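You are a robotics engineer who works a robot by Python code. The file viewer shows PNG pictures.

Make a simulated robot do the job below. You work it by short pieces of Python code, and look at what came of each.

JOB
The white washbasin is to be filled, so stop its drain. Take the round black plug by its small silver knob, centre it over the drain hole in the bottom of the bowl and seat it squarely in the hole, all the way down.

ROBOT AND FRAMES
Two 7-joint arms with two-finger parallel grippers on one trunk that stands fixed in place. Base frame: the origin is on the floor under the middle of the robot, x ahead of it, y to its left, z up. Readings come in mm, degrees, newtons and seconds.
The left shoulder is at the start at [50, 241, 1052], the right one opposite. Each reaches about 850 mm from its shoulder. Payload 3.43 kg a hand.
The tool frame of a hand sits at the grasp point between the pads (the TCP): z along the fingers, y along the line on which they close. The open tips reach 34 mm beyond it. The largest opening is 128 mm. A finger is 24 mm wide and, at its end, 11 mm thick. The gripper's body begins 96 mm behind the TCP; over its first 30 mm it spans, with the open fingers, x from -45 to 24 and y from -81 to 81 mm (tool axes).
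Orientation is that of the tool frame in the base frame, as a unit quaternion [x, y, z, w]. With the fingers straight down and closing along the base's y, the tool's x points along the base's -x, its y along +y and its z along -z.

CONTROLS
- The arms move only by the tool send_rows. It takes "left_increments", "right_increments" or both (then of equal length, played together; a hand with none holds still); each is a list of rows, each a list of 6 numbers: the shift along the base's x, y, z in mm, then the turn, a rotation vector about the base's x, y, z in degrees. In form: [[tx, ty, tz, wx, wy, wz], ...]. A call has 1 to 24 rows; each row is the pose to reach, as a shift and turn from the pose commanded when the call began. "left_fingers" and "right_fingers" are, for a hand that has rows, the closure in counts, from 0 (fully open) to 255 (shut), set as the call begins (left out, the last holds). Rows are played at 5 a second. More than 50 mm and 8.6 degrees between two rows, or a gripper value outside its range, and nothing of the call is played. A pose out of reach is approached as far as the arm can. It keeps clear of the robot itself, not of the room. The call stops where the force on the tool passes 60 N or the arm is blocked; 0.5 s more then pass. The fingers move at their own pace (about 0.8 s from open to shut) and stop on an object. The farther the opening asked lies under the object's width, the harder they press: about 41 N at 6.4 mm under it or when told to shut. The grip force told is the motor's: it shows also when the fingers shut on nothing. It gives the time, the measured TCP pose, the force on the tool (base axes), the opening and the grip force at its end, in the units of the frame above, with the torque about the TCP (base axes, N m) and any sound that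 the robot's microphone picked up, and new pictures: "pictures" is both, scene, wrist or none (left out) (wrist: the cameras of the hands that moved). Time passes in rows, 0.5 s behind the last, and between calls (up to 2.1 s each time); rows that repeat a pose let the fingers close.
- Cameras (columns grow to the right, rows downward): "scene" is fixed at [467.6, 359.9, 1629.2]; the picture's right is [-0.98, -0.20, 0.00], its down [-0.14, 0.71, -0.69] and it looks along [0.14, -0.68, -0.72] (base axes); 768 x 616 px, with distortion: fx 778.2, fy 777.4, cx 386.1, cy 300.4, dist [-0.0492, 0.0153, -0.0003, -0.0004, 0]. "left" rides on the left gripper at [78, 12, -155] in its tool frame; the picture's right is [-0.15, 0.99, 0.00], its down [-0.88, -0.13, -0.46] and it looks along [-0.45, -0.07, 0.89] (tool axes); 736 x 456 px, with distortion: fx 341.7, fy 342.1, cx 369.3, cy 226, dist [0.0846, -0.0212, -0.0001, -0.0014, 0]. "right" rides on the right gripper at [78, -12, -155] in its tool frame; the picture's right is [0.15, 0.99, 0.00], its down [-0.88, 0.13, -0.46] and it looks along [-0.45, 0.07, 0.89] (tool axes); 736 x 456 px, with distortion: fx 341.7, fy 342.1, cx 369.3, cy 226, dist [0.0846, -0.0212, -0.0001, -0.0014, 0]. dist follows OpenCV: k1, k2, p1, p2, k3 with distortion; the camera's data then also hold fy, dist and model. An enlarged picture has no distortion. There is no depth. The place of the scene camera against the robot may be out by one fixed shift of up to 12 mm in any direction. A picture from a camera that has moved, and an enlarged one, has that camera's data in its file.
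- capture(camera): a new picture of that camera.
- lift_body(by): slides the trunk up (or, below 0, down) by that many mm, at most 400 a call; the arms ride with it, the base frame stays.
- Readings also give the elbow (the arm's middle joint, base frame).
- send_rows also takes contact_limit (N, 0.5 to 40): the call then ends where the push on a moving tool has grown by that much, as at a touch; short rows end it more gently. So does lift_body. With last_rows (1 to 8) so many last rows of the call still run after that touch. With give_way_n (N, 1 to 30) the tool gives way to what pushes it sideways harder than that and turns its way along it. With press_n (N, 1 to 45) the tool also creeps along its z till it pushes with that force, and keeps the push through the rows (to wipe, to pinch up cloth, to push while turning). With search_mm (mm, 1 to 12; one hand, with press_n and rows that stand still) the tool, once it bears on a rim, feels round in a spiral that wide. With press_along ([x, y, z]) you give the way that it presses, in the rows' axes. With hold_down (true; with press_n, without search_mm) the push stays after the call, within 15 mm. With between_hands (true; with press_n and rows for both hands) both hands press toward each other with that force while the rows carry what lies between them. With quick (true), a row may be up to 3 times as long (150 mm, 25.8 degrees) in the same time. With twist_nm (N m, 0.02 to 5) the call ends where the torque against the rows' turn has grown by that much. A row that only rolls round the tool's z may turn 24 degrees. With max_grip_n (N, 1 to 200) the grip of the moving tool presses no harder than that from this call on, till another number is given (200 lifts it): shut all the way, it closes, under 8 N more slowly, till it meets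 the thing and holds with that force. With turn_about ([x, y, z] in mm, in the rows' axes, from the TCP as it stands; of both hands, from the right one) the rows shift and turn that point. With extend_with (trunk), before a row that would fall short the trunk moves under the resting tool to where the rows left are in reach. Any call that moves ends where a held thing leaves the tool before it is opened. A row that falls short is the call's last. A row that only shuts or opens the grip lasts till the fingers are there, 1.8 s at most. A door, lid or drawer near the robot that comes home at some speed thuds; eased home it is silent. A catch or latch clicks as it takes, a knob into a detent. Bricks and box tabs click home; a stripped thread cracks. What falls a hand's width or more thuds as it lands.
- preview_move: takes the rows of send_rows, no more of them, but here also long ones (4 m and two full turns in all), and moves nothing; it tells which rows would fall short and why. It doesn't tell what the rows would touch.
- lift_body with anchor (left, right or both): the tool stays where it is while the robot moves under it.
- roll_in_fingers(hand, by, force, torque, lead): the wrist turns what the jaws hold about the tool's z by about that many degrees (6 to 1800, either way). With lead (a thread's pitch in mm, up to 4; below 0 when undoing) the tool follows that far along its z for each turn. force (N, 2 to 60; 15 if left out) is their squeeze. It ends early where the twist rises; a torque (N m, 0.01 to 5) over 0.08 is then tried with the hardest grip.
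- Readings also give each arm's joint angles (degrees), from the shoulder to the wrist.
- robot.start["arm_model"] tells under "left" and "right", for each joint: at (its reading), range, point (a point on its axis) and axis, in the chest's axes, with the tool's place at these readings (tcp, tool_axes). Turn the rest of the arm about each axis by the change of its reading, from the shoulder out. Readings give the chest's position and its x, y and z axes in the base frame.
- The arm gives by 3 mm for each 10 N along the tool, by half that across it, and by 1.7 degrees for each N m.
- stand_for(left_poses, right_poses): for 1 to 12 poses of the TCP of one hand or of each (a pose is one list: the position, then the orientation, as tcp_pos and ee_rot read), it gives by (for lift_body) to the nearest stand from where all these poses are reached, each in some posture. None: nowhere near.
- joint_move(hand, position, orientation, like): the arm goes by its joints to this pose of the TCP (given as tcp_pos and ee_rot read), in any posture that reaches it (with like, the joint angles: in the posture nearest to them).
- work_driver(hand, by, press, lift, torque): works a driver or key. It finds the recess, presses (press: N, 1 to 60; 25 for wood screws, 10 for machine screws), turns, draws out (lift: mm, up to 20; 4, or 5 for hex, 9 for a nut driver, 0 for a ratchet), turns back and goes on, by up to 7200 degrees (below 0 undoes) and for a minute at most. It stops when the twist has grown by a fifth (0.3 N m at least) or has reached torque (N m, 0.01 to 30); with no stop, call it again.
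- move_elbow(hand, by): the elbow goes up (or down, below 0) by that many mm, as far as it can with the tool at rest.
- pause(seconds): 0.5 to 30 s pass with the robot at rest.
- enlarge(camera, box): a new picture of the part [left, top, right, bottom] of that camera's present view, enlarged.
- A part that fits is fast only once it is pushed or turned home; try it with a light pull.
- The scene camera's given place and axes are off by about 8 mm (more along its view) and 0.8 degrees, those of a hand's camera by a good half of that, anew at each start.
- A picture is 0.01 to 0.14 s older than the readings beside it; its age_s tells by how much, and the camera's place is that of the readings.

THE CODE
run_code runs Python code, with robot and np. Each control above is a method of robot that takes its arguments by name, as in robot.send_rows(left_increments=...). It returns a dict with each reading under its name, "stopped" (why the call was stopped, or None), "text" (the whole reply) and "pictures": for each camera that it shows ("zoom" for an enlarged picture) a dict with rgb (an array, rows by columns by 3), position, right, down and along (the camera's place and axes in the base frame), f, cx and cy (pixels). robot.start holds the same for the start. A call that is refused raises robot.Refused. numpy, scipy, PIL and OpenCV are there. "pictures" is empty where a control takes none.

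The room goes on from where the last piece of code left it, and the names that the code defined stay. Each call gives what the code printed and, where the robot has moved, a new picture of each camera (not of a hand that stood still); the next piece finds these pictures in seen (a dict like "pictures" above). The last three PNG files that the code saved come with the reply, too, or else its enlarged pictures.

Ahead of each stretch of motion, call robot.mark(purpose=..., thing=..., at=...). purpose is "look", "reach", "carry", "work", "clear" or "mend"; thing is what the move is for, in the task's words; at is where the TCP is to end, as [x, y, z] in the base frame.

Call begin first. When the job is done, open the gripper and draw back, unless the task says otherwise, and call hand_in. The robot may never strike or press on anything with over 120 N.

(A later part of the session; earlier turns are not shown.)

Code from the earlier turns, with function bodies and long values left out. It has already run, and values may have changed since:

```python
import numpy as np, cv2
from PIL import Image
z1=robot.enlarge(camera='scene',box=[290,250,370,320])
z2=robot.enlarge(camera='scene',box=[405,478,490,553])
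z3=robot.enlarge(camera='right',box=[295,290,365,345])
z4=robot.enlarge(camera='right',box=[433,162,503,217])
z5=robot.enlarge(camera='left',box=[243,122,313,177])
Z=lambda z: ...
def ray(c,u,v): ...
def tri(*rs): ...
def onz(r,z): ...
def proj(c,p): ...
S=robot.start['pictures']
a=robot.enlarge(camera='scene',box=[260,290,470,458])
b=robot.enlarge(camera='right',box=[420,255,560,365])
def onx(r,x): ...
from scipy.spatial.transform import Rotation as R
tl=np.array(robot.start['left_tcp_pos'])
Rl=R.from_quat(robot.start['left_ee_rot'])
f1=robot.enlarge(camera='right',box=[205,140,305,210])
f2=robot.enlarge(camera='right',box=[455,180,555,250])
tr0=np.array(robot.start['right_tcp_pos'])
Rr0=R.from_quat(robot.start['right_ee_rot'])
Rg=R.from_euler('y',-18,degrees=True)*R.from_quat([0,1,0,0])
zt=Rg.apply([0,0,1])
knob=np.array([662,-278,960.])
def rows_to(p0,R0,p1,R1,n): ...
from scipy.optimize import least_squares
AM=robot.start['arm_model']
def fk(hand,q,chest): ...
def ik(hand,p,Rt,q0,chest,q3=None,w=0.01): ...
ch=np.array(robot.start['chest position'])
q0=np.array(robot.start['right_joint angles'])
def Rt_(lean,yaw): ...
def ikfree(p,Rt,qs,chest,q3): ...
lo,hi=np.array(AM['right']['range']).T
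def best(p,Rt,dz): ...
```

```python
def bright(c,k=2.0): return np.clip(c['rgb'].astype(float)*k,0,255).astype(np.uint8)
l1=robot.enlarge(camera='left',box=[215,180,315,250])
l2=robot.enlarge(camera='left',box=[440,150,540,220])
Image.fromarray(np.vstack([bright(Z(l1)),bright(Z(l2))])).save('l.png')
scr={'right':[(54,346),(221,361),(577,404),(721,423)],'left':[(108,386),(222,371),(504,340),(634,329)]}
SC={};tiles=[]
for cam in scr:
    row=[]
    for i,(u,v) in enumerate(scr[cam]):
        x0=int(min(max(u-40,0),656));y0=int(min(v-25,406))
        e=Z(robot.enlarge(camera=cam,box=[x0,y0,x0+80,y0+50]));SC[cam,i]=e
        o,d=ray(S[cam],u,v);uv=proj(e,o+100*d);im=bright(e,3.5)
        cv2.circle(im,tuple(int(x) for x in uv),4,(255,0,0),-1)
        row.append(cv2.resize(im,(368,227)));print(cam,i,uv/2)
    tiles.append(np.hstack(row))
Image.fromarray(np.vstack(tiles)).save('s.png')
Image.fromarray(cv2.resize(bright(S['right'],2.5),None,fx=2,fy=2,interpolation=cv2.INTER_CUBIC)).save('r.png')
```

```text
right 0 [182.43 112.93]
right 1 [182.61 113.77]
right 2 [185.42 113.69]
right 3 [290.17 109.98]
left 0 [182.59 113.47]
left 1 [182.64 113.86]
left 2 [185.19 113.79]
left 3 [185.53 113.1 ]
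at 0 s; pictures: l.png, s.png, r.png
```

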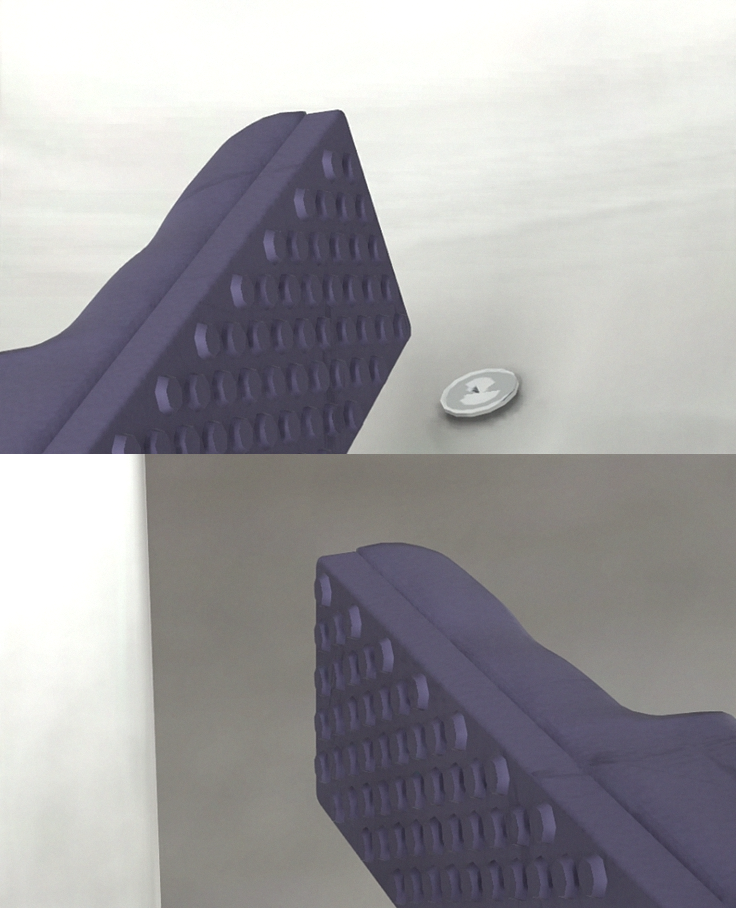

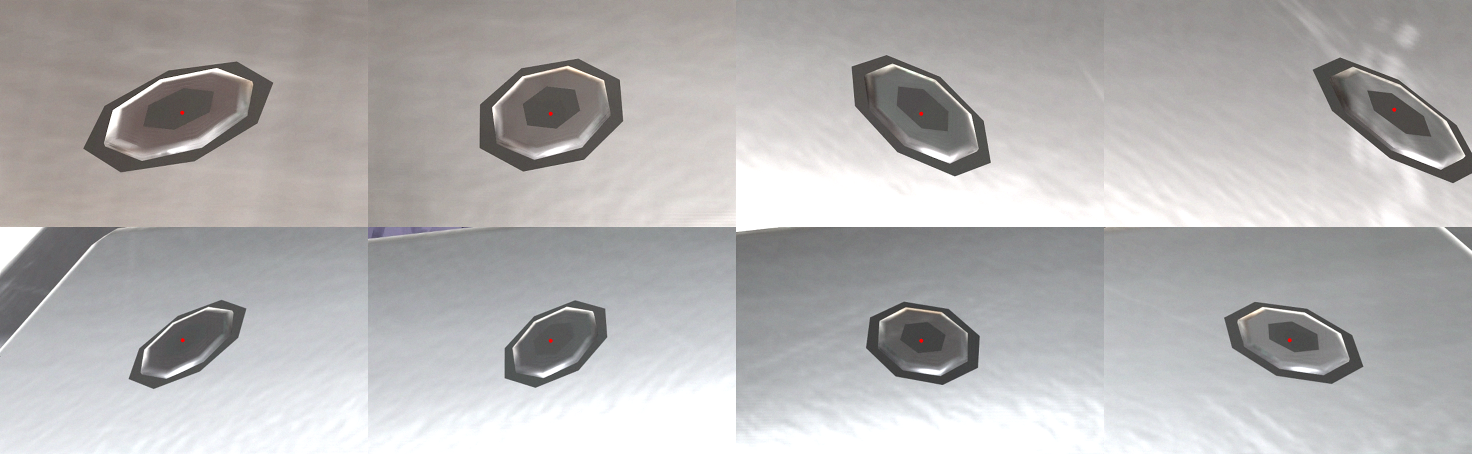

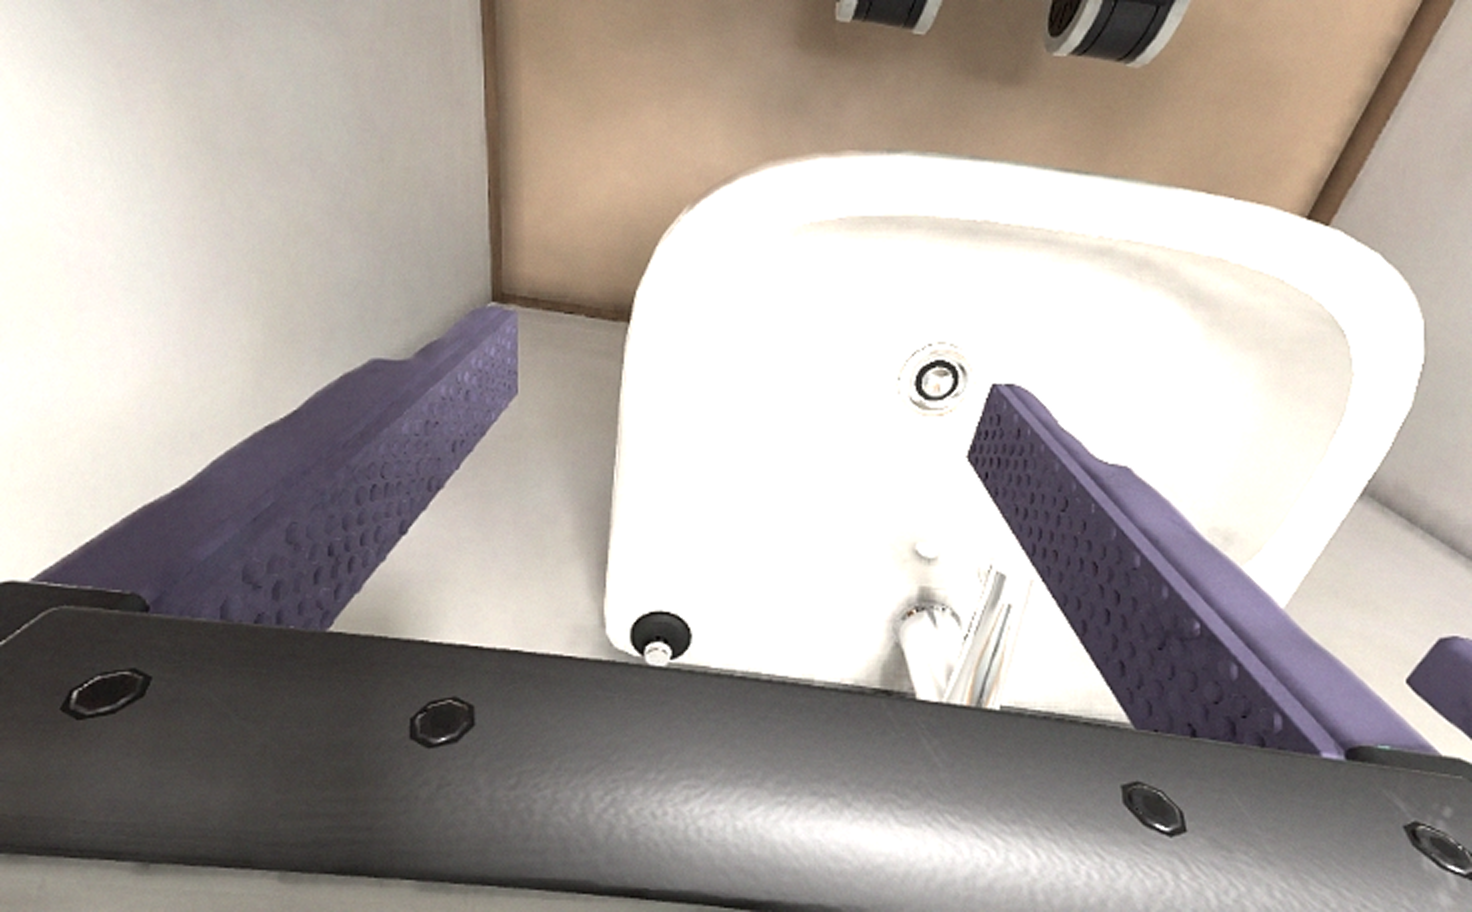

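```python
T0={'right':(tr0,Rr0),'left':(tl,Rl)}
OBS=[] # cam,pic,u,v,kind,key,pose,sigma(px of plain picture)
def add(cam,pic,u,v,kind,key,pose=None,s=0.5): OBS.append((cam,pic,u,v,kind,key,pose,s))
for cam,pic,pts in (('right',Z(f1),[(387,102,1,-64),(388,373,-1,-64)]),('right',Z(f2),[(316,73,1,64),(232,314,-1,64)]),
                    ('left',Z(l1),[(343,109,1,-64),(412,334,-1,-64)]),('left',Z(l2),[(317,557-454,1,64),(316,797-454,-1,64)])):
    for u,v,sx,y in pts: add(cam,pic,u,v,'tip',(sx,y),T0[cam])
sp={'right':[(179,108),(551,107),(922,109),(1398,112)],'left':[(185,341),(554,341),(923,337),(1293,337)]}
for j,cam in enumerate(('right','left')):
    for i,(u,v) in enumerate(sp[cam]): add(cam,SC[cam,i],2*(u-368*i),2*(v-227*j),'screw',i,T0[cam],1.0)
for cam,pic,u,v,k,s in (('scene',Z(z1),378,243,'knob',1),('right',Z(z3),359,306,'knob',.7),('scene',Z(z1),381,316,'stem',.5),('right',Z(z3),367,254,'stem',.5),
    ('scene',Z(z2),384,307,'ring',.5),('right',Z(z4),372,232,'ring',.5),('left',Z(z5),365,237,'ring',.5),
    ('scene',Z(z2),385,291,'cap',.5),('right',Z(z4),376,234,'cap',.5),('left',Z(z5),361,241,'cap',.5),
    ('scene',Z(a),627,403,'spout',1),('right',Z(b),439,121,'spout',.5),
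    ('scene',S['scene'],353.5,456,'ovf',1.5),('right',Z(b),266,85,'ovf',.5),('left',Z(l1),478,390,'ovf',.5)):
    add(cam,pic,u,v,'w',k,None,s)
W0={'knob':[662,-278,962],'stem':[662,-278,948],'ring':[470,-74,808],'cap':[470,-74,808],'spout':[505,-75,1027],'ovf':[583,-75,900]}
CAMS=['scene','left','right']
def corr(pic,x):
    A=np.array([pic['right'],pic['down'],pic['along']]).T
    B=A@R.from_rotvec(x[3:6],degrees=True).as_matrix()
    c=dict(pic);c['position']=pic['position']+A@x[:3];c['right'],c['down'],c['along']=B.T
    return c
def BA(verbose=True):
    keys=list(W0)
    x0=np.concatenate([np.zeros(18),[12,34,24,-110,25,45],np.ravel([W0[k] for k in keys])])
    pre=[]
    for cam,pic,u,v,kind,key,pose,s in OBS:
        o,d=ray(pic,u,v);pre.append(np.array([d@pic['right'],d@pic['down']])/(d@pic['along']))
    def res(x):
        r=[];hw,zt_,sx,sz,y1,y2=x[18:24]
        for (cam,pic,u,v,kind,key,pose,s),m in zip(OBS,pre):
            i=CAMS.index(cam);c=corr(pic,x[6*i:6*i+6])
            if kind=='tip':P=pose[0]+pose[1].apply([key[0]*hw,key[1],zt_])
            elif kind=='screw':P=pose[0]+pose[1].apply([sx,[-y2,-y1,y1,y2][key],sz])
            else:j=keys.index(key);P=x[24+3*j:27+3*j]
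            q=P-c['position'];r+=list((np.array([q@c['right'],q@c['down']])/(q@c['along'])-m)*(778 if i==0 else 342)/s)
        r+=list(x[:6]/[9,9,14,.6,.6,.6])+list(x[6:12]/[4,4,7,.4,.4,.4])+list(x[12:18]/[4,4,7,.4,.4,.4])+[(hw-12)/.5,(zt_-34)/.5]
        return np.array(r)
    s=least_squares(res,x0);x=s.x;sd=np.sqrt(np.diag(np.linalg.inv(s.jac.T@s.jac)))
    CAL={c:x[6*i:6*i+6] for i,c in enumerate(CAMS)};W={k:x[24+3*j:27+3*j] for j,k in enumerate(keys)}
    if verbose:
        print('cost',s.cost,'n',len(s.fun)-len(x));print(CAL,x[18:24])
        for j,k in enumerate(keys):print(k,W[k],sd[24+3*j:27+3*j])
        print([(o[0],o[5],s.fun[2*i:2*i+2].round(1)) for i,o in enumerate(OBS) if np.abs(s.fun[2*i:2*i+2]).max()>1.5])
    return CAL,W
CAL,W=BA()
```

```text
cost 10.764945994952393 n 40
{'scene': array([  1.94,   2.71, -16.2 ,  -0.51,   0.26,  -0.26]), 'left': array([-0.53, -1.18,  0.15,  0.13, -0.1 ,  0.09]), 'right': array([-1.93, -0.3 , 16.55, -0.16, -0.76, -0.27])} [  11.69   33.92   22.73 -102.8    29.31   53.41]
knob [ 664.31 -283.36  951.71] [3.29 1.37 3.62]
stem [ 664.75 -283.27  937.31] [3.1  1.19 3.47]
ring [474.89 -80.02 788.16] [1.76 0.72 2.84]
cap [474.75 -80.34 791.71] [1.75 0.71 2.81]
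spout [ 506.08  -81.76 1011.45] [1.56 1.01 2.03]
ovf [585.49 -79.92 883.57] [1.8  0.72 2.54]
[]
at 0 s; pictures: none, as the robot has not moved
```

```python
Rg=Rt_(27,15);zt=Rg.apply([0,0,1])
pre=W['knob']-zt*75
rows=rows_to(tr0,Rr0,pre,Rg,14)
pv=robot.preview_move(right_increments=rows);print(pre,pv['text'])
if 'short' not in pv['text']:
    robot.mark(purpose='reach',thing='silver knob of the black plug',at=[float(x) for x in pre])
    r1=robot.send_rows(right_increments=rows,right_fingers=160,pictures='both');print(r1['text'])
```

```text
[ 631.42 -292.17 1018.54] every row is in reach
time: 3.2
left_tcp_pos: [434.2, 74.8, 1175.6]
left_ee_rot: [0.0, 1.0, 0.0, 0.0]
left_wrist_force: [0.1, 0.6, -0.1]
left_moment: [-0.03, 0.02, 0.02]
left_width: 128.1
left_grasp_force: 0.1
left_joint angles: [136.0, 11.0, -95.8, 58.6, -51.1, 115.1, -125.9]
left_elbow: [266.3, 280.5, 1275.6]
right_tcp_pos: [633.4, -292.9, 1018.7]
right_ee_rot: [-0.126, 0.965, 0.031, 0.229]
right_wrist_force: [0.2, 0.0, 1.0]
right_moment: [-0.03, -0.02, -0.01]
right_width: 48.2
right_grasp_force: 0.2
right_joint angles: [-49.3, 140.9, 53.4, 72.1, 117.1, -65.8, 9.5]
right_elbow: [246.9, -425.6, 1207.4]
right joints allow a turn about the tool's z of: [160.0, -180.0]
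trunk travel left (down, up): [-224.0, 177.0]
chest position: [0.8, 1.5, 1053.5]
chest axes: [[1.0, 0.0, -0.0001], [0.0, 1.0, -0.0001], [0.0001, 0.0001, 1.0]]
at 3 s; pictures: scene, right
```

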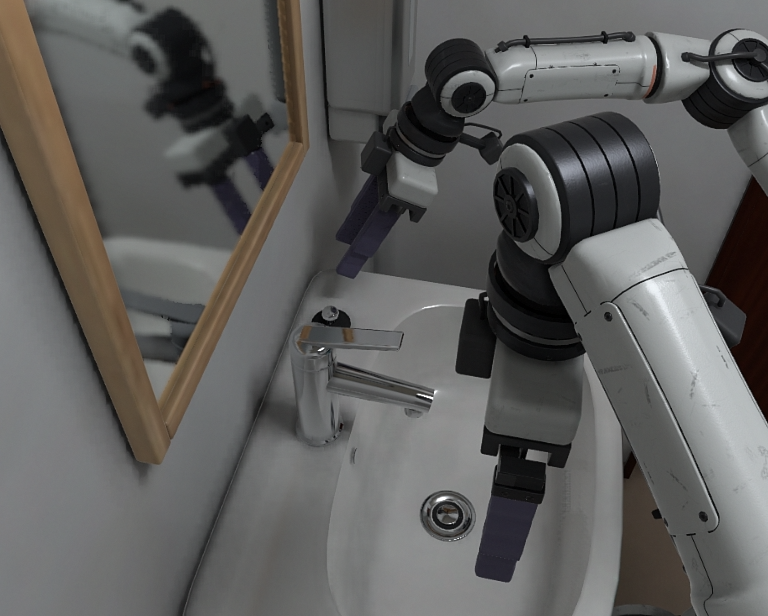

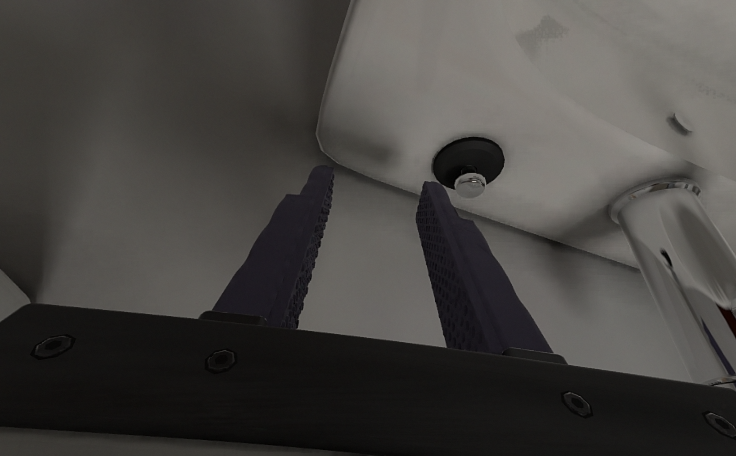

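```python
S1=dict(seen)
p1=robot.enlarge(camera='right',box=[410,128,530,204])
p2=robot.enlarge(camera='scene',box=[280,225,400,345])
p3=robot.enlarge(camera='right',box=[300,150,450,240])
for n,p in (('p1',p1),('p2',p2),('p3',p3)): Image.fromarray(bright(Z(p),2)).save(n+'.png')
```

```text
at 3 s; pictures: p1.png, p2.png, p3.png
```

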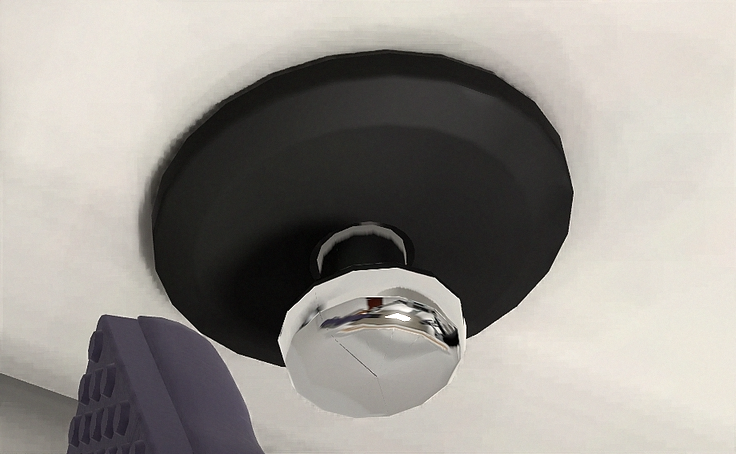

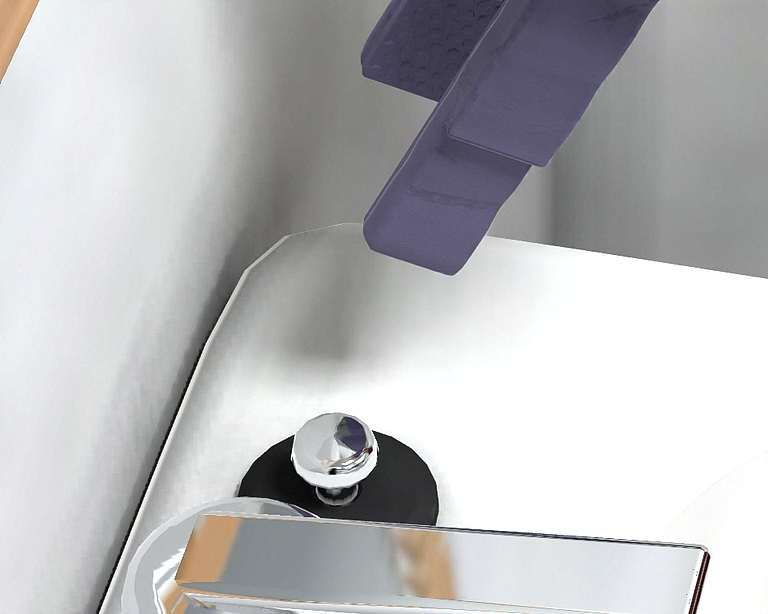

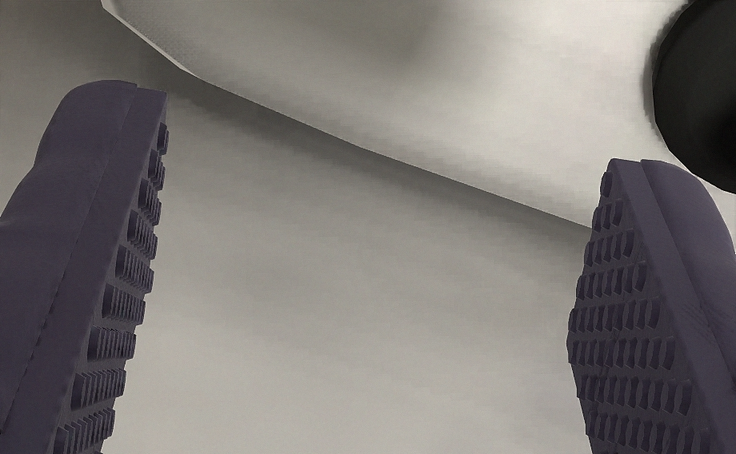

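```python
def pose_of(r,pic):
    # orientation from the camera's finer axes
    A0=np.array([S['right'][k] for k in('right','down','along')]).T;A=np.array([pic[k] for k in('right','down','along')]).T
    return np.array(r['right_tcp_pos']),R.from_matrix(A@np.linalg.inv(A0))*Rr0
T1=pose_of(r1,Z(p1));print(T1[1].as_quat(),(T1[1]*R.from_quat(r1['right_ee_rot']).inv()).as_rotvec(degrees=True))
print('cam in tool',Rr0.inv().apply(S['right']['position']-tr0),T1[1].inv().apply(Z(p1)['position']-T1[0]))
for u,v,sx,y in ((167,92,1,-24.1),(610,158,1,24.1),(566,345,-1,24.1)): add('right',Z(p3),u,v,'tip',(sx,y),T1,.7)
add('scene',Z(p2),362,76,'tip',(-1,-24.1),T1,1)
W0['knob2']=[650,-220,952];W0['stem2']=[650,-220,937];W0['top2']=[650,-220,957]
add('scene',Z(p2),335,450,'w','knob2');add('right',Z(p1),373,342,'w','knob2')
add('scene',Z(p2),337,489,'w','stem2');add('right',Z(p1),362,260,'w','stem2')
add('scene',Z(p2),333,435,'w','top2');add('right',Z(p1),377,376,'w','top2')
add('right',S1['right'],679,125,'w','ovf',None,1.5)
def BA(verbose=True):
    keys=list(W0)
    x0=np.concatenate([np.zeros(18),[12,34,24,-110,25,45,0],np.ravel([W0[k] for k in keys])])
    pre=[]
    for cam,pic,u,v,kind,key,pose,s in OBS:
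        o,d=ray(pic,u,v);pre.append(np.array([d@pic['right'],d@pic['down']])/(d@pic['along']))
    def res(x):
        r=[];hw,zt_,sx,sz,y1,y2,yo=x[18:25]
        for (cam,pic,u,v,kind,key,pose,s),m in zip(OBS,pre):
            i=CAMS.index(cam);c=corr(pic,x[6*i:6*i+6])
            if kind=='tip':P=pose[0]+pose[1].apply([key[0]*hw,key[1]+np.sign(key[1])*yo,zt_])
            elif kind=='screw':P=pose[0]+pose[1].apply([sx,[-y2,-y1,y1,y2][key],sz])
            else:j=keys.index(key);P=x[25+3*j:28+3*j]
            q=P-c['position'];r+=list((np.array([q@c['right'],q@c['down']])/(q@c['along'])-m)*(778 if i==0 else 342)/s)
        r+=list(x[:6]/[9,9,18,.6,.6,.6])+list(x[6:12]/[4,4,10,.4,.4,.4])+list(x[12:18]/[4,4,10,.4,.4,.4])+[(hw-12)/.5,(zt_-34)/.5,yo/1]
        return np.array(r)
    s=least_squares(res,x0);x=s.x;sd=np.sqrt(np.diag(np.linalg.inv(s.jac.T@s.jac)))
    CAL={c:x[6*i:6*i+6] for i,c in enumerate(CAMS)};W={k:x[25+3*j:28+3*j] for j,k in enumerate(keys)}
    if verbose:
        print('cost',s.cost,'n',len(s.fun)-len(x));print(CAL,x[18:25])
        for j,k in enumerate(keys):print(k,W[k],sd[25+3*j:28+3*j])
        print([(o[0],o[5],s.fun[2*i:2*i+2].round(1)) for i,o in enumerate(OBS) if np.abs(s.fun[2*i:2*i+2]).max()>1.5])
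    return CAL,W
CAL,W=BA()
# overlay circles for the plug's shape
def circ(im,c,ctr,r,col,ax=None):
    th=np.linspace(0,2*np.pi,90);P=np.c_[r*np.cos(th),r*np.sin(th),0*th]
    if ax is not None:P=ax.apply(P)
    pts=np.array([proj(c,ctr+p) for p in P]);cv2.polylines(im,[np.round(pts*8).astype(np.int32)],True,col,1,cv2.LINE_AA,3)
for n,p,cam,k in (('p1',p1,'right','stem2'),('p2',z1,'scene','stem')):
    c_=corr(Z(p),CAL[cam]);im=bright(Z(p),2.2)
    for dz,r,col in ((0,17,(255,0,0)),(-3,23.5,(0,255,0)),(-9,21,(0,128,255)),(14.5,10,(255,255,0))):
        circ(im,c_,W[k]+[0,0,dz],r,col)
    Image.fromarray(im).save(n+'.png')
```

```text
[-0.12  0.96  0.03  0.23] [ 0.06 -0.1  -0.31]
cam in tool [  77.58  -11.36 -157.1 ] [  78.43  -10.51 -155.68]
cost 40.23543540592645 n 53
{'scene': array([  1.5 ,   6.76, -16.27,  -0.27,   0.24,  -0.48]), 'left': array([-0.59, -0.88, -2.18,  0.11, -0.05,  0.02]), 'right': array([-2.1 ,  0.12, 14.6 , -0.18, -0.77, -0.28])} [  11.83   33.81   22.27 -103.94   29.91   54.5     0.66]
knob [ 665.59 -283.57  951.68] [1.65 1.22 2.21]
stem [ 665.88 -283.42  937.18] [1.23 1.   1.83]
ring [474.82 -80.06 789.21] [1.27 0.7  2.39]
cap [474.69 -80.38 792.76] [1.26 0.7  2.37]
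spout [ 506.67  -81.09 1011.76] [1.21 0.93 1.75]
ovf [587.87 -80.12 882.68] [1.03 0.66 1.48]
knob2 [ 647.9  -223.41  953.82] [0.82 0.61 0.97]
stem2 [ 648.13 -223.18  940.72] [0.82 0.6  1.  ]
top2 [ 648.04 -223.39  958.78] [0.82 0.62 0.96]
[('right', (-1, -64), array([ 0.3, -2. ])), ('right', 'ovf', array([-1.9,  0.7])), ('left', 'ovf', array([1.3, 1.6])), ('right', (1, -24.1), array([-2. ,  2.2])), ('right', (1, 24.1), array([-1.3,  2.1])), ('right', (-1, 24.1), array([-1.4,  2.7])), ('scene', (-1, -24.1), array([-1.8, -1.6])), ('right', 'ovf', array([ 2.2, -2.6]))]
at 3 s; pictures: p1.png, p2.png
```

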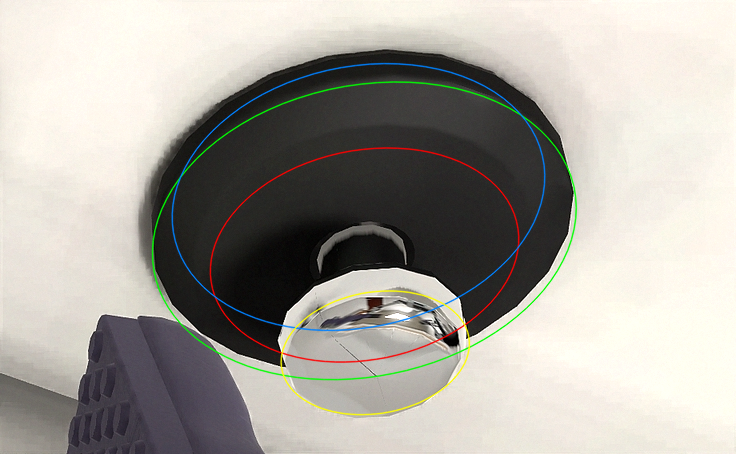

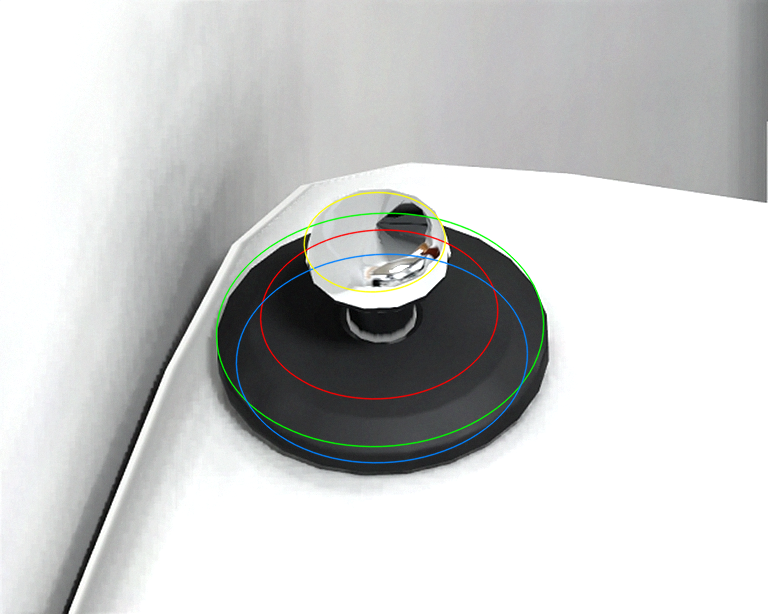

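```python
kn=np.array([648,-223.3,953.3])
Rg2=Rt_(27,28);zt2=Rg2.apply([0,0,1]);gp=kn-zt2*26
print(best(gp,Rg2,0))
def bez(P,s):
    P=[np.array(p,float) for p in P]
    while len(P)>1:P=[a_*(1-s)+b_*s for a_,b_ in zip(P,P[1:])]
    return P[0]
def rows_bez(P,R0,R1,n,rend=1.0):
    w=(R1*R0.inv()).as_rotvec(degrees=True);out=[]
    for i in range(1,n+1):
        t=i/n;s=t*t*(3-2*t);tt=min(1,t/rend);sr=tt*tt*(3-2*tt)
        out.append([float(x) for x in list(bez(P,s)-P[0])+list(w*sr)])
    return out
rows=rows_bez([pre,gp-zt2*55,gp-zt2*40,gp],Rg,Rg2,10,0.7)
for r_ in rows:
    Ri=R.from_rotvec(r_[3:],degrees=True)*Rg;print(Ri.inv().apply(kn-pre-r_[:3]))
pv=robot.preview_move(right_increments=rows);print(gp,pv['text'])
if 'short' not in pv['text']:
    robot.mark(purpose='reach',thing='silver knob of the black plug',at=[float(x) for x in gp])
    r2=robot.send_rows(right_increments=rows);print(r2['text'])
    q1=robot.enlarge(camera='right',box=[290,115,470,235])
    q2=robot.enlarge(camera='scene',box=[285,265,385,345])
    for n,p in (('p1',q1),('p2',q2)): Image.fromarray(bright(Z(p),2)).save(n+'.png')
```

```text
(np.float64(5.0), array([-60., 142.,  64.,  74., 113., -64.,   3.]))
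[-1.07 57.39 74.36]
[-2.01 45.45 75.93]
[-2.43 30.89 76.29]
[-2.05 17.66 73.92]
[-1.23  8.08 68.16]
[-0.51  2.66 59.3 ]
[-0.12  0.53 48.51]
[-0.01  0.06 37.68]
[-0.   0.  29.3]
[ 0.  0. 26.]
[ 637.58 -228.84  976.47] every row is in reach
time: 5.7
left_tcp_pos: [434.1, 74.6, 1175.7]
left_ee_rot: [0.0, 1.0, 0.0, 0.0]
left_wrist_force: [-0.8, 0.0, -0.5]
left_moment: [0.0, 0.02, 0.02]
left_width: 128.1
left_grasp_force: 0.1
left_joint angles: [136.0, 11.0, -95.8, 58.6, -51.1, 115.1, -125.9]
left_elbow: [266.3, 280.5, 1275.6]
right_tcp_pos: [637.5, -228.6, 976.3]
right_ee_rot: [-0.236, 0.944, 0.057, 0.224]
right_wrist_force: [0.4, -0.4, -0.1]
right_moment: [-0.01, -0.01, -0.02]
right_width: 48.2
right_grasp_force: 0.1
right_joint angles: [-55.7, 144.2, 56.4, 73.5, 119.0, -60.6, 0.8]
right_elbow: [270.3, -406.7, 1191.0]
right joints allow a turn about the tool's z of: [170.0, -170.0]
trunk travel left (down, up): [-224.0, 177.0]
chest position: [0.7, 1.4, 1053.5]
chest axes: [[1.0, 0.0, 0.0], [0.0, 1.0, 0.0], [0.0, 0.0, 1.0]]
at 6 s; pictures: scene, right, p1.png, p2.png
```

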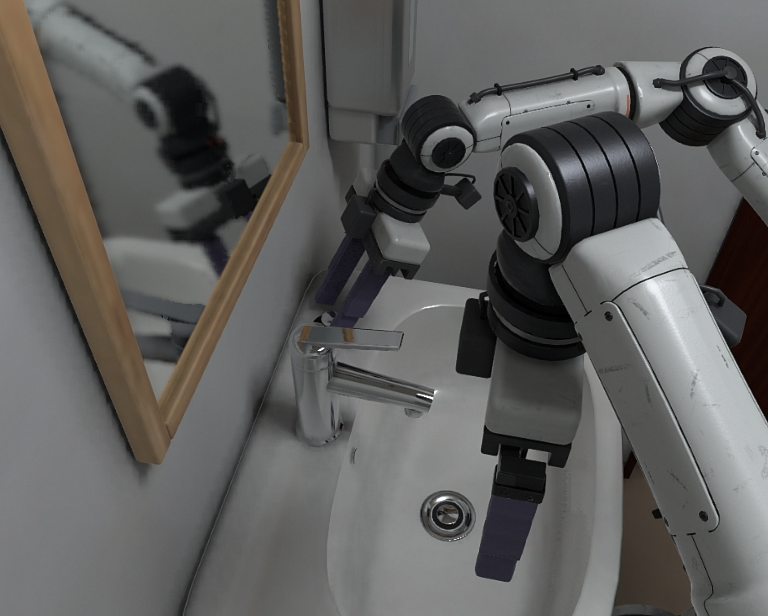

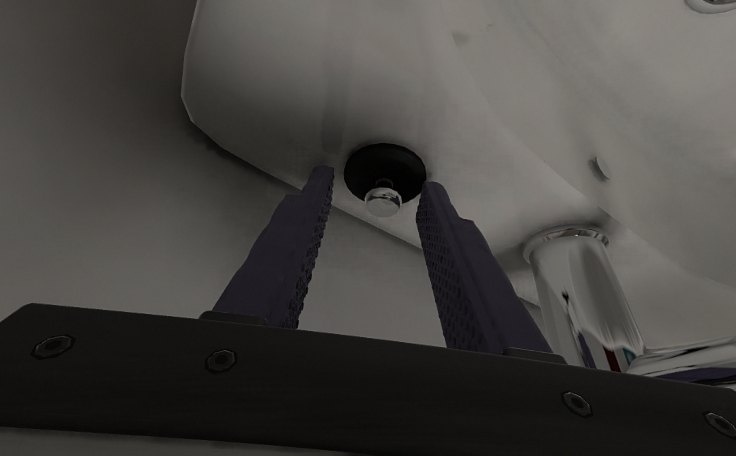

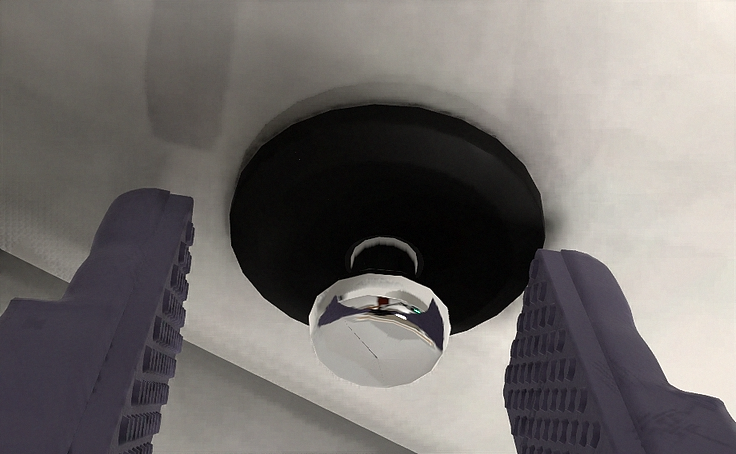

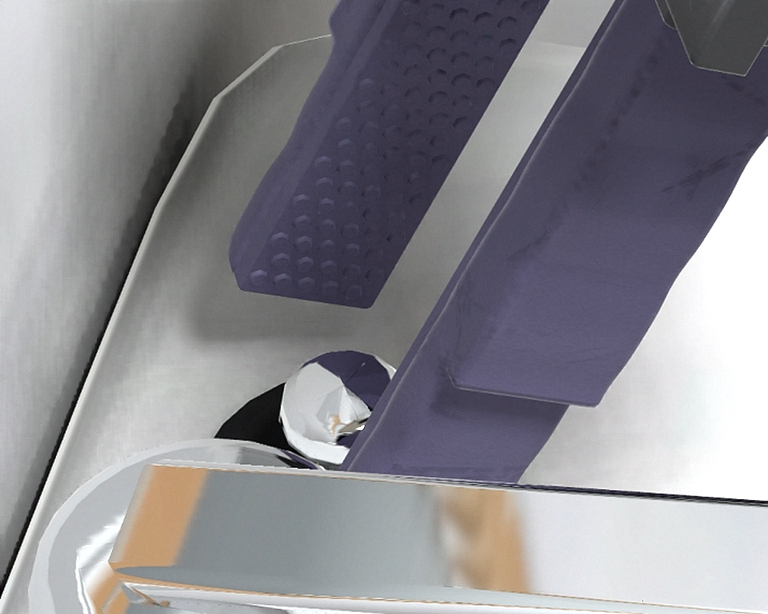

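```python
S2=dict(seen)
T2=pose_of(r2,Z(q1));print('cam in tool',T2[1].inv().apply(Z(q1)['position']-T2[0]),(T2[1]*Rg2.inv()).as_rotvec(degrees=True))
for u,v,sx,y in ((194,197,1,-24.1),(537,249,1,24.1),(503,393,-1,24.1)): add('right',Z(q1),u,v,'tip',(sx,y),T2,.7)
add('scene',Z(q2),239,290,'tip',(-1,-24.1),T2,.6);add('scene',Z(q2),372,309,'tip',(1,-24.1),T2,.6)
add('right',Z(q1),380,331,'w','knob2');add('right',Z(q1),384,263,'w','stem2');add('right',Z(q1),377,359,'w','top2')
CAL,W=BA()
for k in ('knob2','stem2','top2'):print(k,T2[1].inv().apply(W[k]-T2[0]))
o1=robot.enlarge(camera='right',box=[560,140,640,190])
o2=robot.enlarge(camera='scene',box=[320,430,390,486])
```

```text
cam in tool [  77.89  -12.16 -156.41] [-0.03  0.27 -0.1 ]
cost 108.53576627543697 n 69
{'scene': array([  3.28,  10.6 , -18.61,  -0.01,   0.13,  -1.08]), 'left': array([-0.57,  0.49, -6.  ,  0.33, -0.05,  0.  ]), 'right': array([-2.56,  1.35, 10.96, -0.01, -0.58, -0.22])} [  11.98   33.15   21.98 -106.82   30.49   55.54    1.43]
knob [ 665.86 -282.76  952.11] [1.43 1.22 1.96]
stem [ 666.05 -282.6   937.68] [0.92 1.   1.51]
ring [472.12 -79.16 793.74] [0.99 0.69 2.2 ]
cap [472.01 -79.47 797.26] [0.98 0.69 2.17]
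spout [ 505.51  -79.77 1014.21] [1.09 0.91 1.61]
ovf [585.42 -79.34 885.84] [0.82 0.65 1.34]
knob2 [ 646.79 -221.23  954.54] [0.56 0.41 0.71]
stem2 [ 646.89 -221.19  941.29] [0.55 0.4  0.74]
top2 [ 647.02 -221.22  959.53] [0.56 0.41 0.7 ]
[('right', (-1, -64), array([ 0.2, -2.1])), ('right', (1, 64), array([-1.4, -1.7])), ('left', (1, 64), array([-2. , -0.6])), ('right', 'ovf', array([-2.1,  0.2])), ('left', 'ovf', array([1.7, 1.3])), ('right', (1, -24.1), array([-3.6,  1.8])), ('right', (1, 24.1), array([-1. ,  1.9])), ('right', (-1, 24.1), array([-1.1,  2.5])), ('scene', (-1, -24.1), array([-0.8, -2.4])), ('scene', 'knob2', array([1.5, 2.1])), ('right', 'knob2', array([3. , 1.4])), ('scene', 'stem2', array([1.3, 1.8])), ('right', 'stem2', array([2.7, 0.9])), ('scene', 'top2', array([1.6, 2.2])), ('right', 'top2', array([2.8, 1.5])), ('right', 'ovf', array([ 2.2, -1.6])), ('right', (1, 24.1), array([3.3, 0.5])), ('right', (-1, 24.1), array([2.9, 1.4])), ('scene', (-1, -24.1), array([-2. , -2.4])), ('scene', (1, -24.1), array([-1.6, -1.8])), ('right', 'knob2', array([-3.3, -0.7])), ('right', 'stem2', array([-3. , -0.4])), ('right', 'top2', array([-3.1, -0.8]))]
knob2 [-0.62  2.12 24.69]
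stem2 [ 5.25  2.09 36.56]
top2 [-3.05  2.04 20.32]
at 6 s; pictures: 041_zoom.png, 042_zoom.png
```

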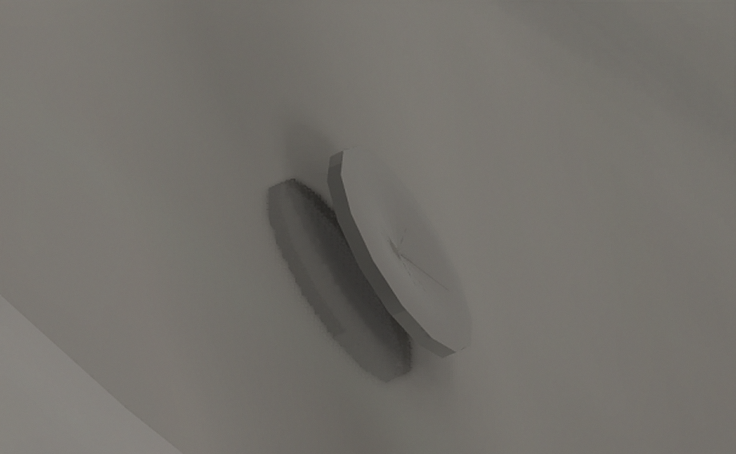

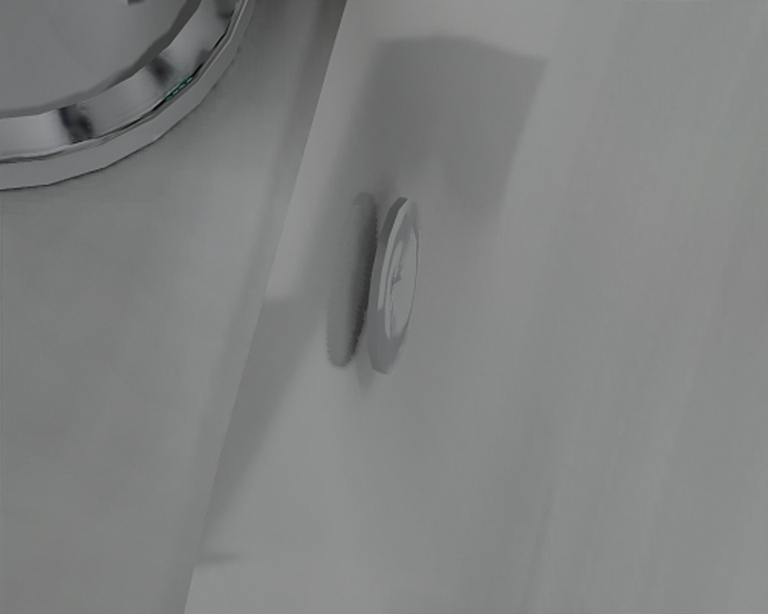

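```python
def axes(pic): return np.array([pic[k] for k in('right','down','along')]).T
An={'right':R.from_matrix(np.array([[0.15,0.99,0],[-0.88,0.13,-0.46],[-0.45,0.07,0.89]]).T),'left':R.from_matrix(np.array([[-0.15,0.99,0],[-0.88,-0.13,-0.46],[-0.45,-0.07,0.89]]).T)}
Pn={'right':np.array([78,-12,-155.]),'left':np.array([78,12,-155.])}
ST=[('right',T0['right'],S['right']['position']),('left',T0['left'],S['left']['position']),('right',T1,Z(p1)['position']),('right',T2,Z(q1)['position'])]
OBS=[o for o in OBS if not(o[5]=='ovf' and o[7]==1.5)]
add('right',Z(o1),400,250,'w','ovf');add('scene',Z(o2),400,281,'w','ovf')
def BA(verbose=True):
    keys=list(W0);ns=len(ST);o_=25+6*ns
    x0=np.concatenate([np.zeros(18),[12,34,24,-105,29,54,0],np.zeros(6*ns),np.ravel([W0[k] for k in keys])])
    pre_=[]
    for cam,pic,u,v,kind,key,pose,s in OBS:
        o,d=ray(pic,u,v);q=np.linalg.solve(axes(pic),d)
        sc=None if cam=='scene' else int(np.argmin([np.linalg.norm(t[2]-pic['position']) for t in ST]))
        sp_=None if pose is None else int(np.argmin([np.linalg.norm(t[1][0]-pose[0]) for t in ST]))
        pre_.append((q[:2]/q[2],sc,sp_))
    def unpack(x):
        TP=[];CP={}
        for j,(h_,(p,Rr),_) in enumerate(ST):
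            d=x[25+6*j:31+6*j];Rj=R.from_rotvec(d[3:],degrees=True)*Rr;pj=p+d[:3];TP.append((pj,Rj.as_matrix()))
            i=CAMS.index(h_);c=x[6*i:6*i+6]
            CP[j]=(pj+Rj.apply(Pn[h_]+An[h_].apply(c[:3])),(Rj*An[h_]*R.from_rotvec(c[3:],degrees=True)).as_matrix())
        A=axes(S['scene']);CP[None]=(S['scene']['position']+A@x[:3],A@R.from_rotvec(x[3:6],degrees=True).as_matrix())
        return TP,CP
    def res(x):
        r=[];hw,zt_,sx,sz,y1,y2,yo=x[18:25];TP,CP=unpack(x)
        for (cam,pic,u,v,kind,key,pose,s),(m,sc,sp_) in zip(OBS,pre_):
            if kind=='tip':P=TP[sp_][0]+TP[sp_][1]@[key[0]*hw,key[1]+np.sign(key[1])*yo,zt_]
            elif kind=='screw':P=TP[sp_][0]+TP[sp_][1]@[sx,[-y2,-y1,y1,y2][key],sz]
            else:
                j=keys.index(key);P=x[o_+3*j:o_+3+3*j]
                if kind=='t':P=TP[sp_][0]+TP[sp_][1]@P
            q=CP[sc][1].T@(P-CP[sc][0]);r+=list((q[:2]/q[2]-m)*(778 if sc is None else 342)/s)
        r+=list(x[:6]/[9,9,18,.6,.6,.6])+list(x[6:12]/[4,4,10,.5,.5,.5])+list(x[12:18]/[4,4,10,.5,.5,.5])+[(hw-12)/.5,(zt_-34)/.3,yo/1]
        r+=list(x[25:o_]/np.tile([.7,.7,.7,.2,.2,.2],ns))
        return np.array(r)
    s=least_squares(res,x0);x=s.x;sd=np.sqrt(np.diag(np.linalg.inv(s.jac.T@s.jac)))
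    W={k:x[o_+3*j:o_+3+3*j] for j,k in enumerate(keys)}
    if verbose:
        print('cost',s.cost,'n',len(s.fun)-len(x));print(x[:18].reshape(3,6),x[18:25],x[25:o_].reshape(-1,6))
        for j,k in enumerate(keys):print(k,W[k],sd[o_+3*j:o_+3+3*j])
        print([(o[0],o[5],s.fun[2*i:2*i+2].round(1)) for i,o in enumerate(OBS) if np.abs(s.fun[2*i:2*i+2]).max()>1.5])
    return (W,)+unpack(x)
W,TP,CP=BA()
for k in ('knob2','stem2','top2'):print(k,TP[3][1].T@(W[k]-TP[3][0]))
```

```text
cost 40.44926037875782 n 69
[[ -0.35   9.67 -19.71  -0.14   0.33  -0.13]
 [ -1.66   0.1   -1.48   0.23   0.03  -0.02]
 [ -1.71   1.23  13.53  -0.06  -0.65  -0.37]] [  11.74   33.94   22.23 -103.29   29.93   54.52    0.48] [[ 0.02 -0.02 -0.29 -0.09 -0.06 -0.06]
 [ 0.17  0.31  0.02  0.17 -0.08  0.05]
 [-1.11  1.37  0.17  0.17  0.09  0.09]
 [ 0.93 -1.72  0.12 -0.02  0.15  0.2 ]]
knob [ 665.95 -283.48  951.  ] [1.54 1.44 2.14]
stem [ 666.34 -283.38  936.52] [1.09 1.26 1.74]
ring [476.16 -79.28 785.69] [1.27 1.17 2.52]
cap [476.02 -79.6  789.25] [1.26 1.17 2.49]
spout [ 507.61  -80.18 1009.5 ] [1.2  1.13 1.64]
ovf [586.63 -79.44 883.19] [0.97 0.94 1.24]
knob2 [ 647.66 -221.46  954.15] [0.75 0.63 0.83]
stem2 [ 647.87 -221.33  940.95] [0.76 0.63 0.86]
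top2 [ 647.84 -221.48  959.12] [0.75 0.63 0.82]
[('right', (-1, -64), array([-0.3, -1.6])), ('scene', 'knob2', array([1.6, 1.8])), ('scene', 'top2', array([1.8, 1.9])), ('scene', (-1, -24.1), array([-1.7, -2.2])), ('scene', (1, -24.1), array([-1.9, -2.4]))]
knob2 [-1.03  3.41 25.44]
stem2 [ 4.66  3.39 37.35]
top2 [-3.39  3.32 21.06]
at 6 s; pictures: none, as the robot has not moved
```

```python
sh=Rg2.apply([0,3.6,0]);gp2=gp+sh
robot.mark(purpose='reach',thing='silver knob of the black plug',at=[float(x) for x in gp2])
rows=[[float(x) for x in sh*s]+[0,0,0] for s in (.7,1,1,1)]
r3=robot.send_rows(right_increments=rows,right_fingers=255,max_grip_n=40);print(r3['text'])
q3=robot.enlarge(camera='right',box=[290,115,470,235])
q4=robot.enlarge(camera='scene',box=[285,265,385,345])
for n,p in (('p1',q3),('p2',q4)): Image.fromarray(bright(Z(p),2)).save(n+'.png')
```

```text
time: 6.5
left_tcp_pos: [434.1, 74.7, 1175.6]
left_ee_rot: [0.0, 1.0, 0.0, 0.0]
left_wrist_force: [-0.3, -0.2, 0.1]
left_mean force: [-0.05, 0.07, -0.02]
left_moment: [-0.04, 0.02, 0.05]
left_width: 128.1
left_grasp_force: 0.1
left_joint angles: [136.0, 11.0, -95.8, 58.6, -51.1, 115.1, -125.9]
left_elbow: [266.3, 280.5, 1275.6]
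right_tcp_pos: [635.1, -226.3, 976.7]
right_ee_rot: [-0.236, 0.944, 0.056, 0.225]
right_wrist_force: [0.4, 0.4, 0.6]
right_mean force: [0.15, -0.56, 0.09]
right_moment: [-0.03, 0.01, -0.01]
right_width: 18.9
right_grasp_force: 41.3
right_joint angles: [-55.4, 144.3, 56.3, 74.2, 118.8, -60.4, 1.6]
right_elbow: [271.7, -409.0, 1191.3]
right joints allow a turn about the tool's z of: [170.0, -170.0]
trunk travel left (down, up): [-224.0, 177.0]
chest position: [0.7, 1.4, 1053.5]
chest axes: [[1.0, 0.0, 0.0], [0.0, 1.0, 0.0], [0.0, 0.0, 1.0]]
at 7 s; pictures: scene, right, p1.png, p2.png
```

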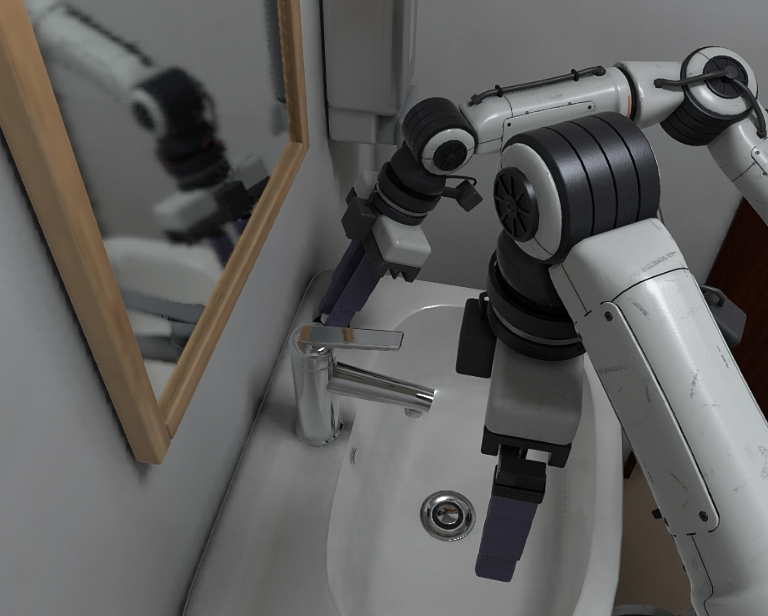

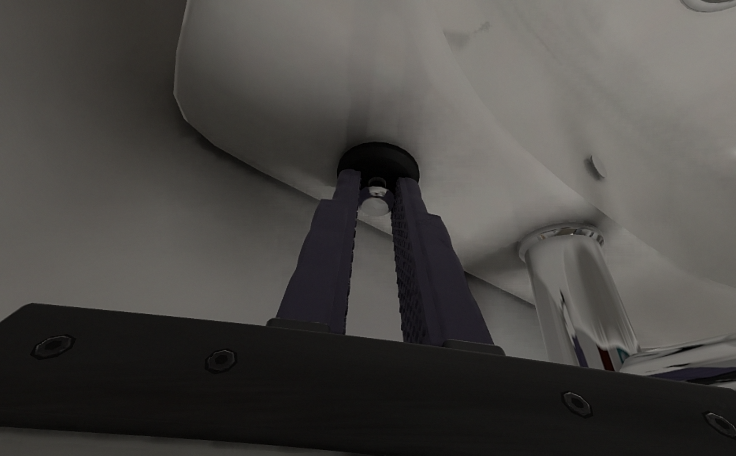

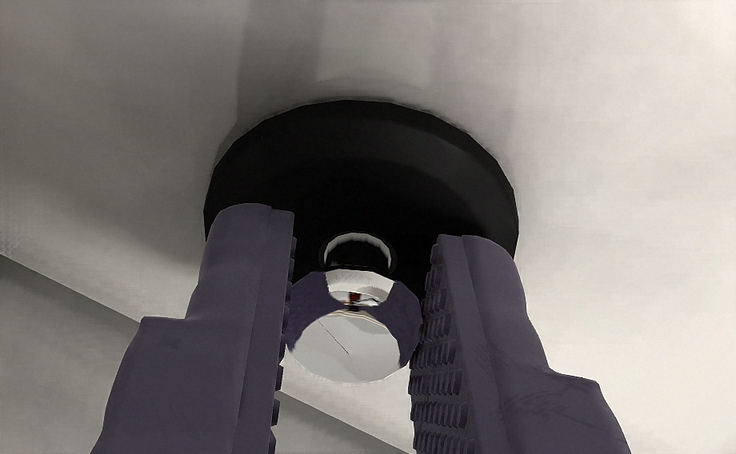

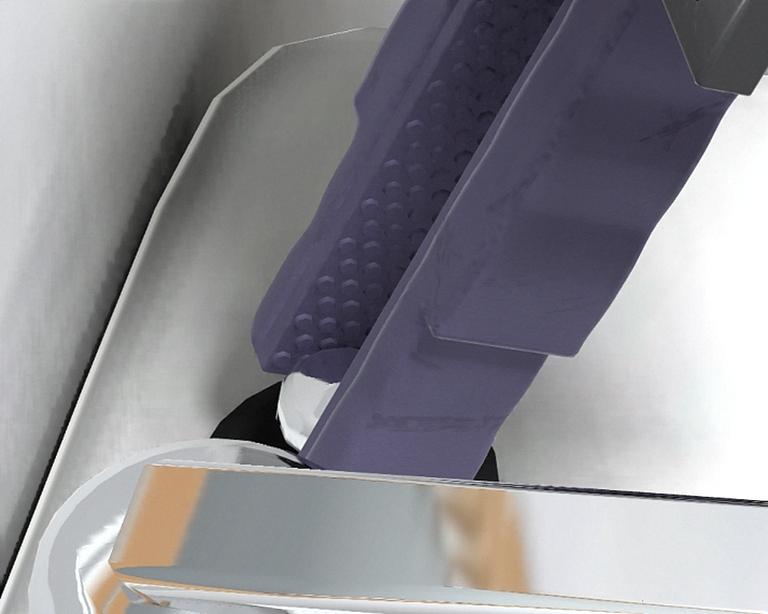

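```python
def box(x,y,z): return np.array(np.meshgrid(*[np.linspace(a_,b_,max(2,int(abs(b_-a_)/10)+1)) for a_,b_ in(x,y,z)])).reshape(3,-1).T
HAND=np.vstack([box((-12,12),(-28,28),(34,-96)),box((-26,26),(-70,70),(-96,-165)),box((-47,-24),(-22,22),(-110,-165)),box((-45,45),(-50,50),(-165,-280))]);CAMB=box((55,105),(-37,13),(-135,-195))
TAP=np.vstack([box((505,620),(-94,-66),(980,1025)),box((535,645),(-94,-66),(1040,1080)),box((600,655),(-107,-53),(925,1060))])
LH=np.vstack([box((422,446),(-6,12),(1141,1272)),box((408,480),(-6,60),(1272,1340))])
from scipy.spatial import cKDTree
kt=np.array([-1.3,0,25.6]);k0=gp2+Rg2.apply(kt)
Rd=Rt_(27,60);kh=np.array([475.3,-79.5,865])
P=[k0,k0+[-3,0,60],[490,-190,1010],[470,-100,925],kh]
n=18;rows=[]
for i in range(1,n+1):
    t=i/n;s=t*t*(3-2*t);k=bez(P,s);Ri=Rt_(27,28+32*s);p=k-Ri.apply(kt)
    rows.append([float(x) for x in list(p-gp2)+[0,0,32*s]])
    H=Ri.apply(HAND)+p;C=Ri.apply(CAMB)+p
    print(k,'tap',cKDTree(TAP).query(H)[0].min().round(),'lh',cKDTree(LH).query(H)[0].min().round(),'cam',C[C[:,2].argmin()].round())
hov=p
print(robot.preview_move(right_increments=rows+[list(np.array(rows[-1])+[0,0,-d,0,0,0]) for d in(20,40,60,70)])['text'])
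```

```text
[ 646.99 -219.65  956.36] tap 70.0 lh 214.0 cam [ 517. -332. 1051.]
[ 645.74 -219.45  962.02] tap 73.0 lh 214.0 cam [ 517. -333. 1057.]
[ 641.76 -218.64  969.89] tap 77.0 lh 212.0 cam [ 516. -335. 1065.]
[ 633.41 -216.62  978.29] tap 79.0 lh 208.0 cam [ 511. -337. 1073.]
[ 619.8  -212.71  985.51] tap 75.0 lh 200.0 cam [ 502. -337. 1080.]
[ 601.2  -206.29  989.96] tap 69.0 lh 187.0 cam [ 488. -335. 1085.]
[ 578.99 -196.95  990.42] tap 66.0 lh 172.0 cam [ 471. -331. 1085.]
[ 555.29 -184.67  986.2 ] tap 61.0 lh 157.0 cam [ 454. -323. 1081.]
[ 532.45 -169.86  977.26] tap 47.0 lh 144.0 cam [ 438. -313. 1072.]
[ 512.52 -153.4   964.19] tap 36.0 lh 136.0 cam [ 424. -301. 1059.]
[ 496.82 -136.49  948.1 ] tap 38.0 lh 129.0 cam [ 415. -288. 1043.]
[ 485.81 -120.46  930.49] tap 41.0 lh 123.0 cam [ 411. -275. 1025.]
[ 479.12 -106.52  912.92] tap 43.0 lh 117.0 cam [ 410. -264. 1008.]
[475.82 -95.49 896.86] tap 41.0 lh 115.0 cam [ 413. -255.  992.]
[474.73 -87.66 883.43] tap 32.0 lh 116.0 cam [ 416. -249.  978.]
[474.77 -82.78 873.39] tap 29.0 lh 117.0 cam [ 420. -245.  968.]
[475.12 -80.26 867.15] tap 27.0 lh 119.0 cam [ 423. -244.  962.]
[475.3 -79.5 865. ] tap 26.0 lh 119.0 cam [ 424. -243.  960.]
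every row is in reach
at 7 s; pictures: scene
```

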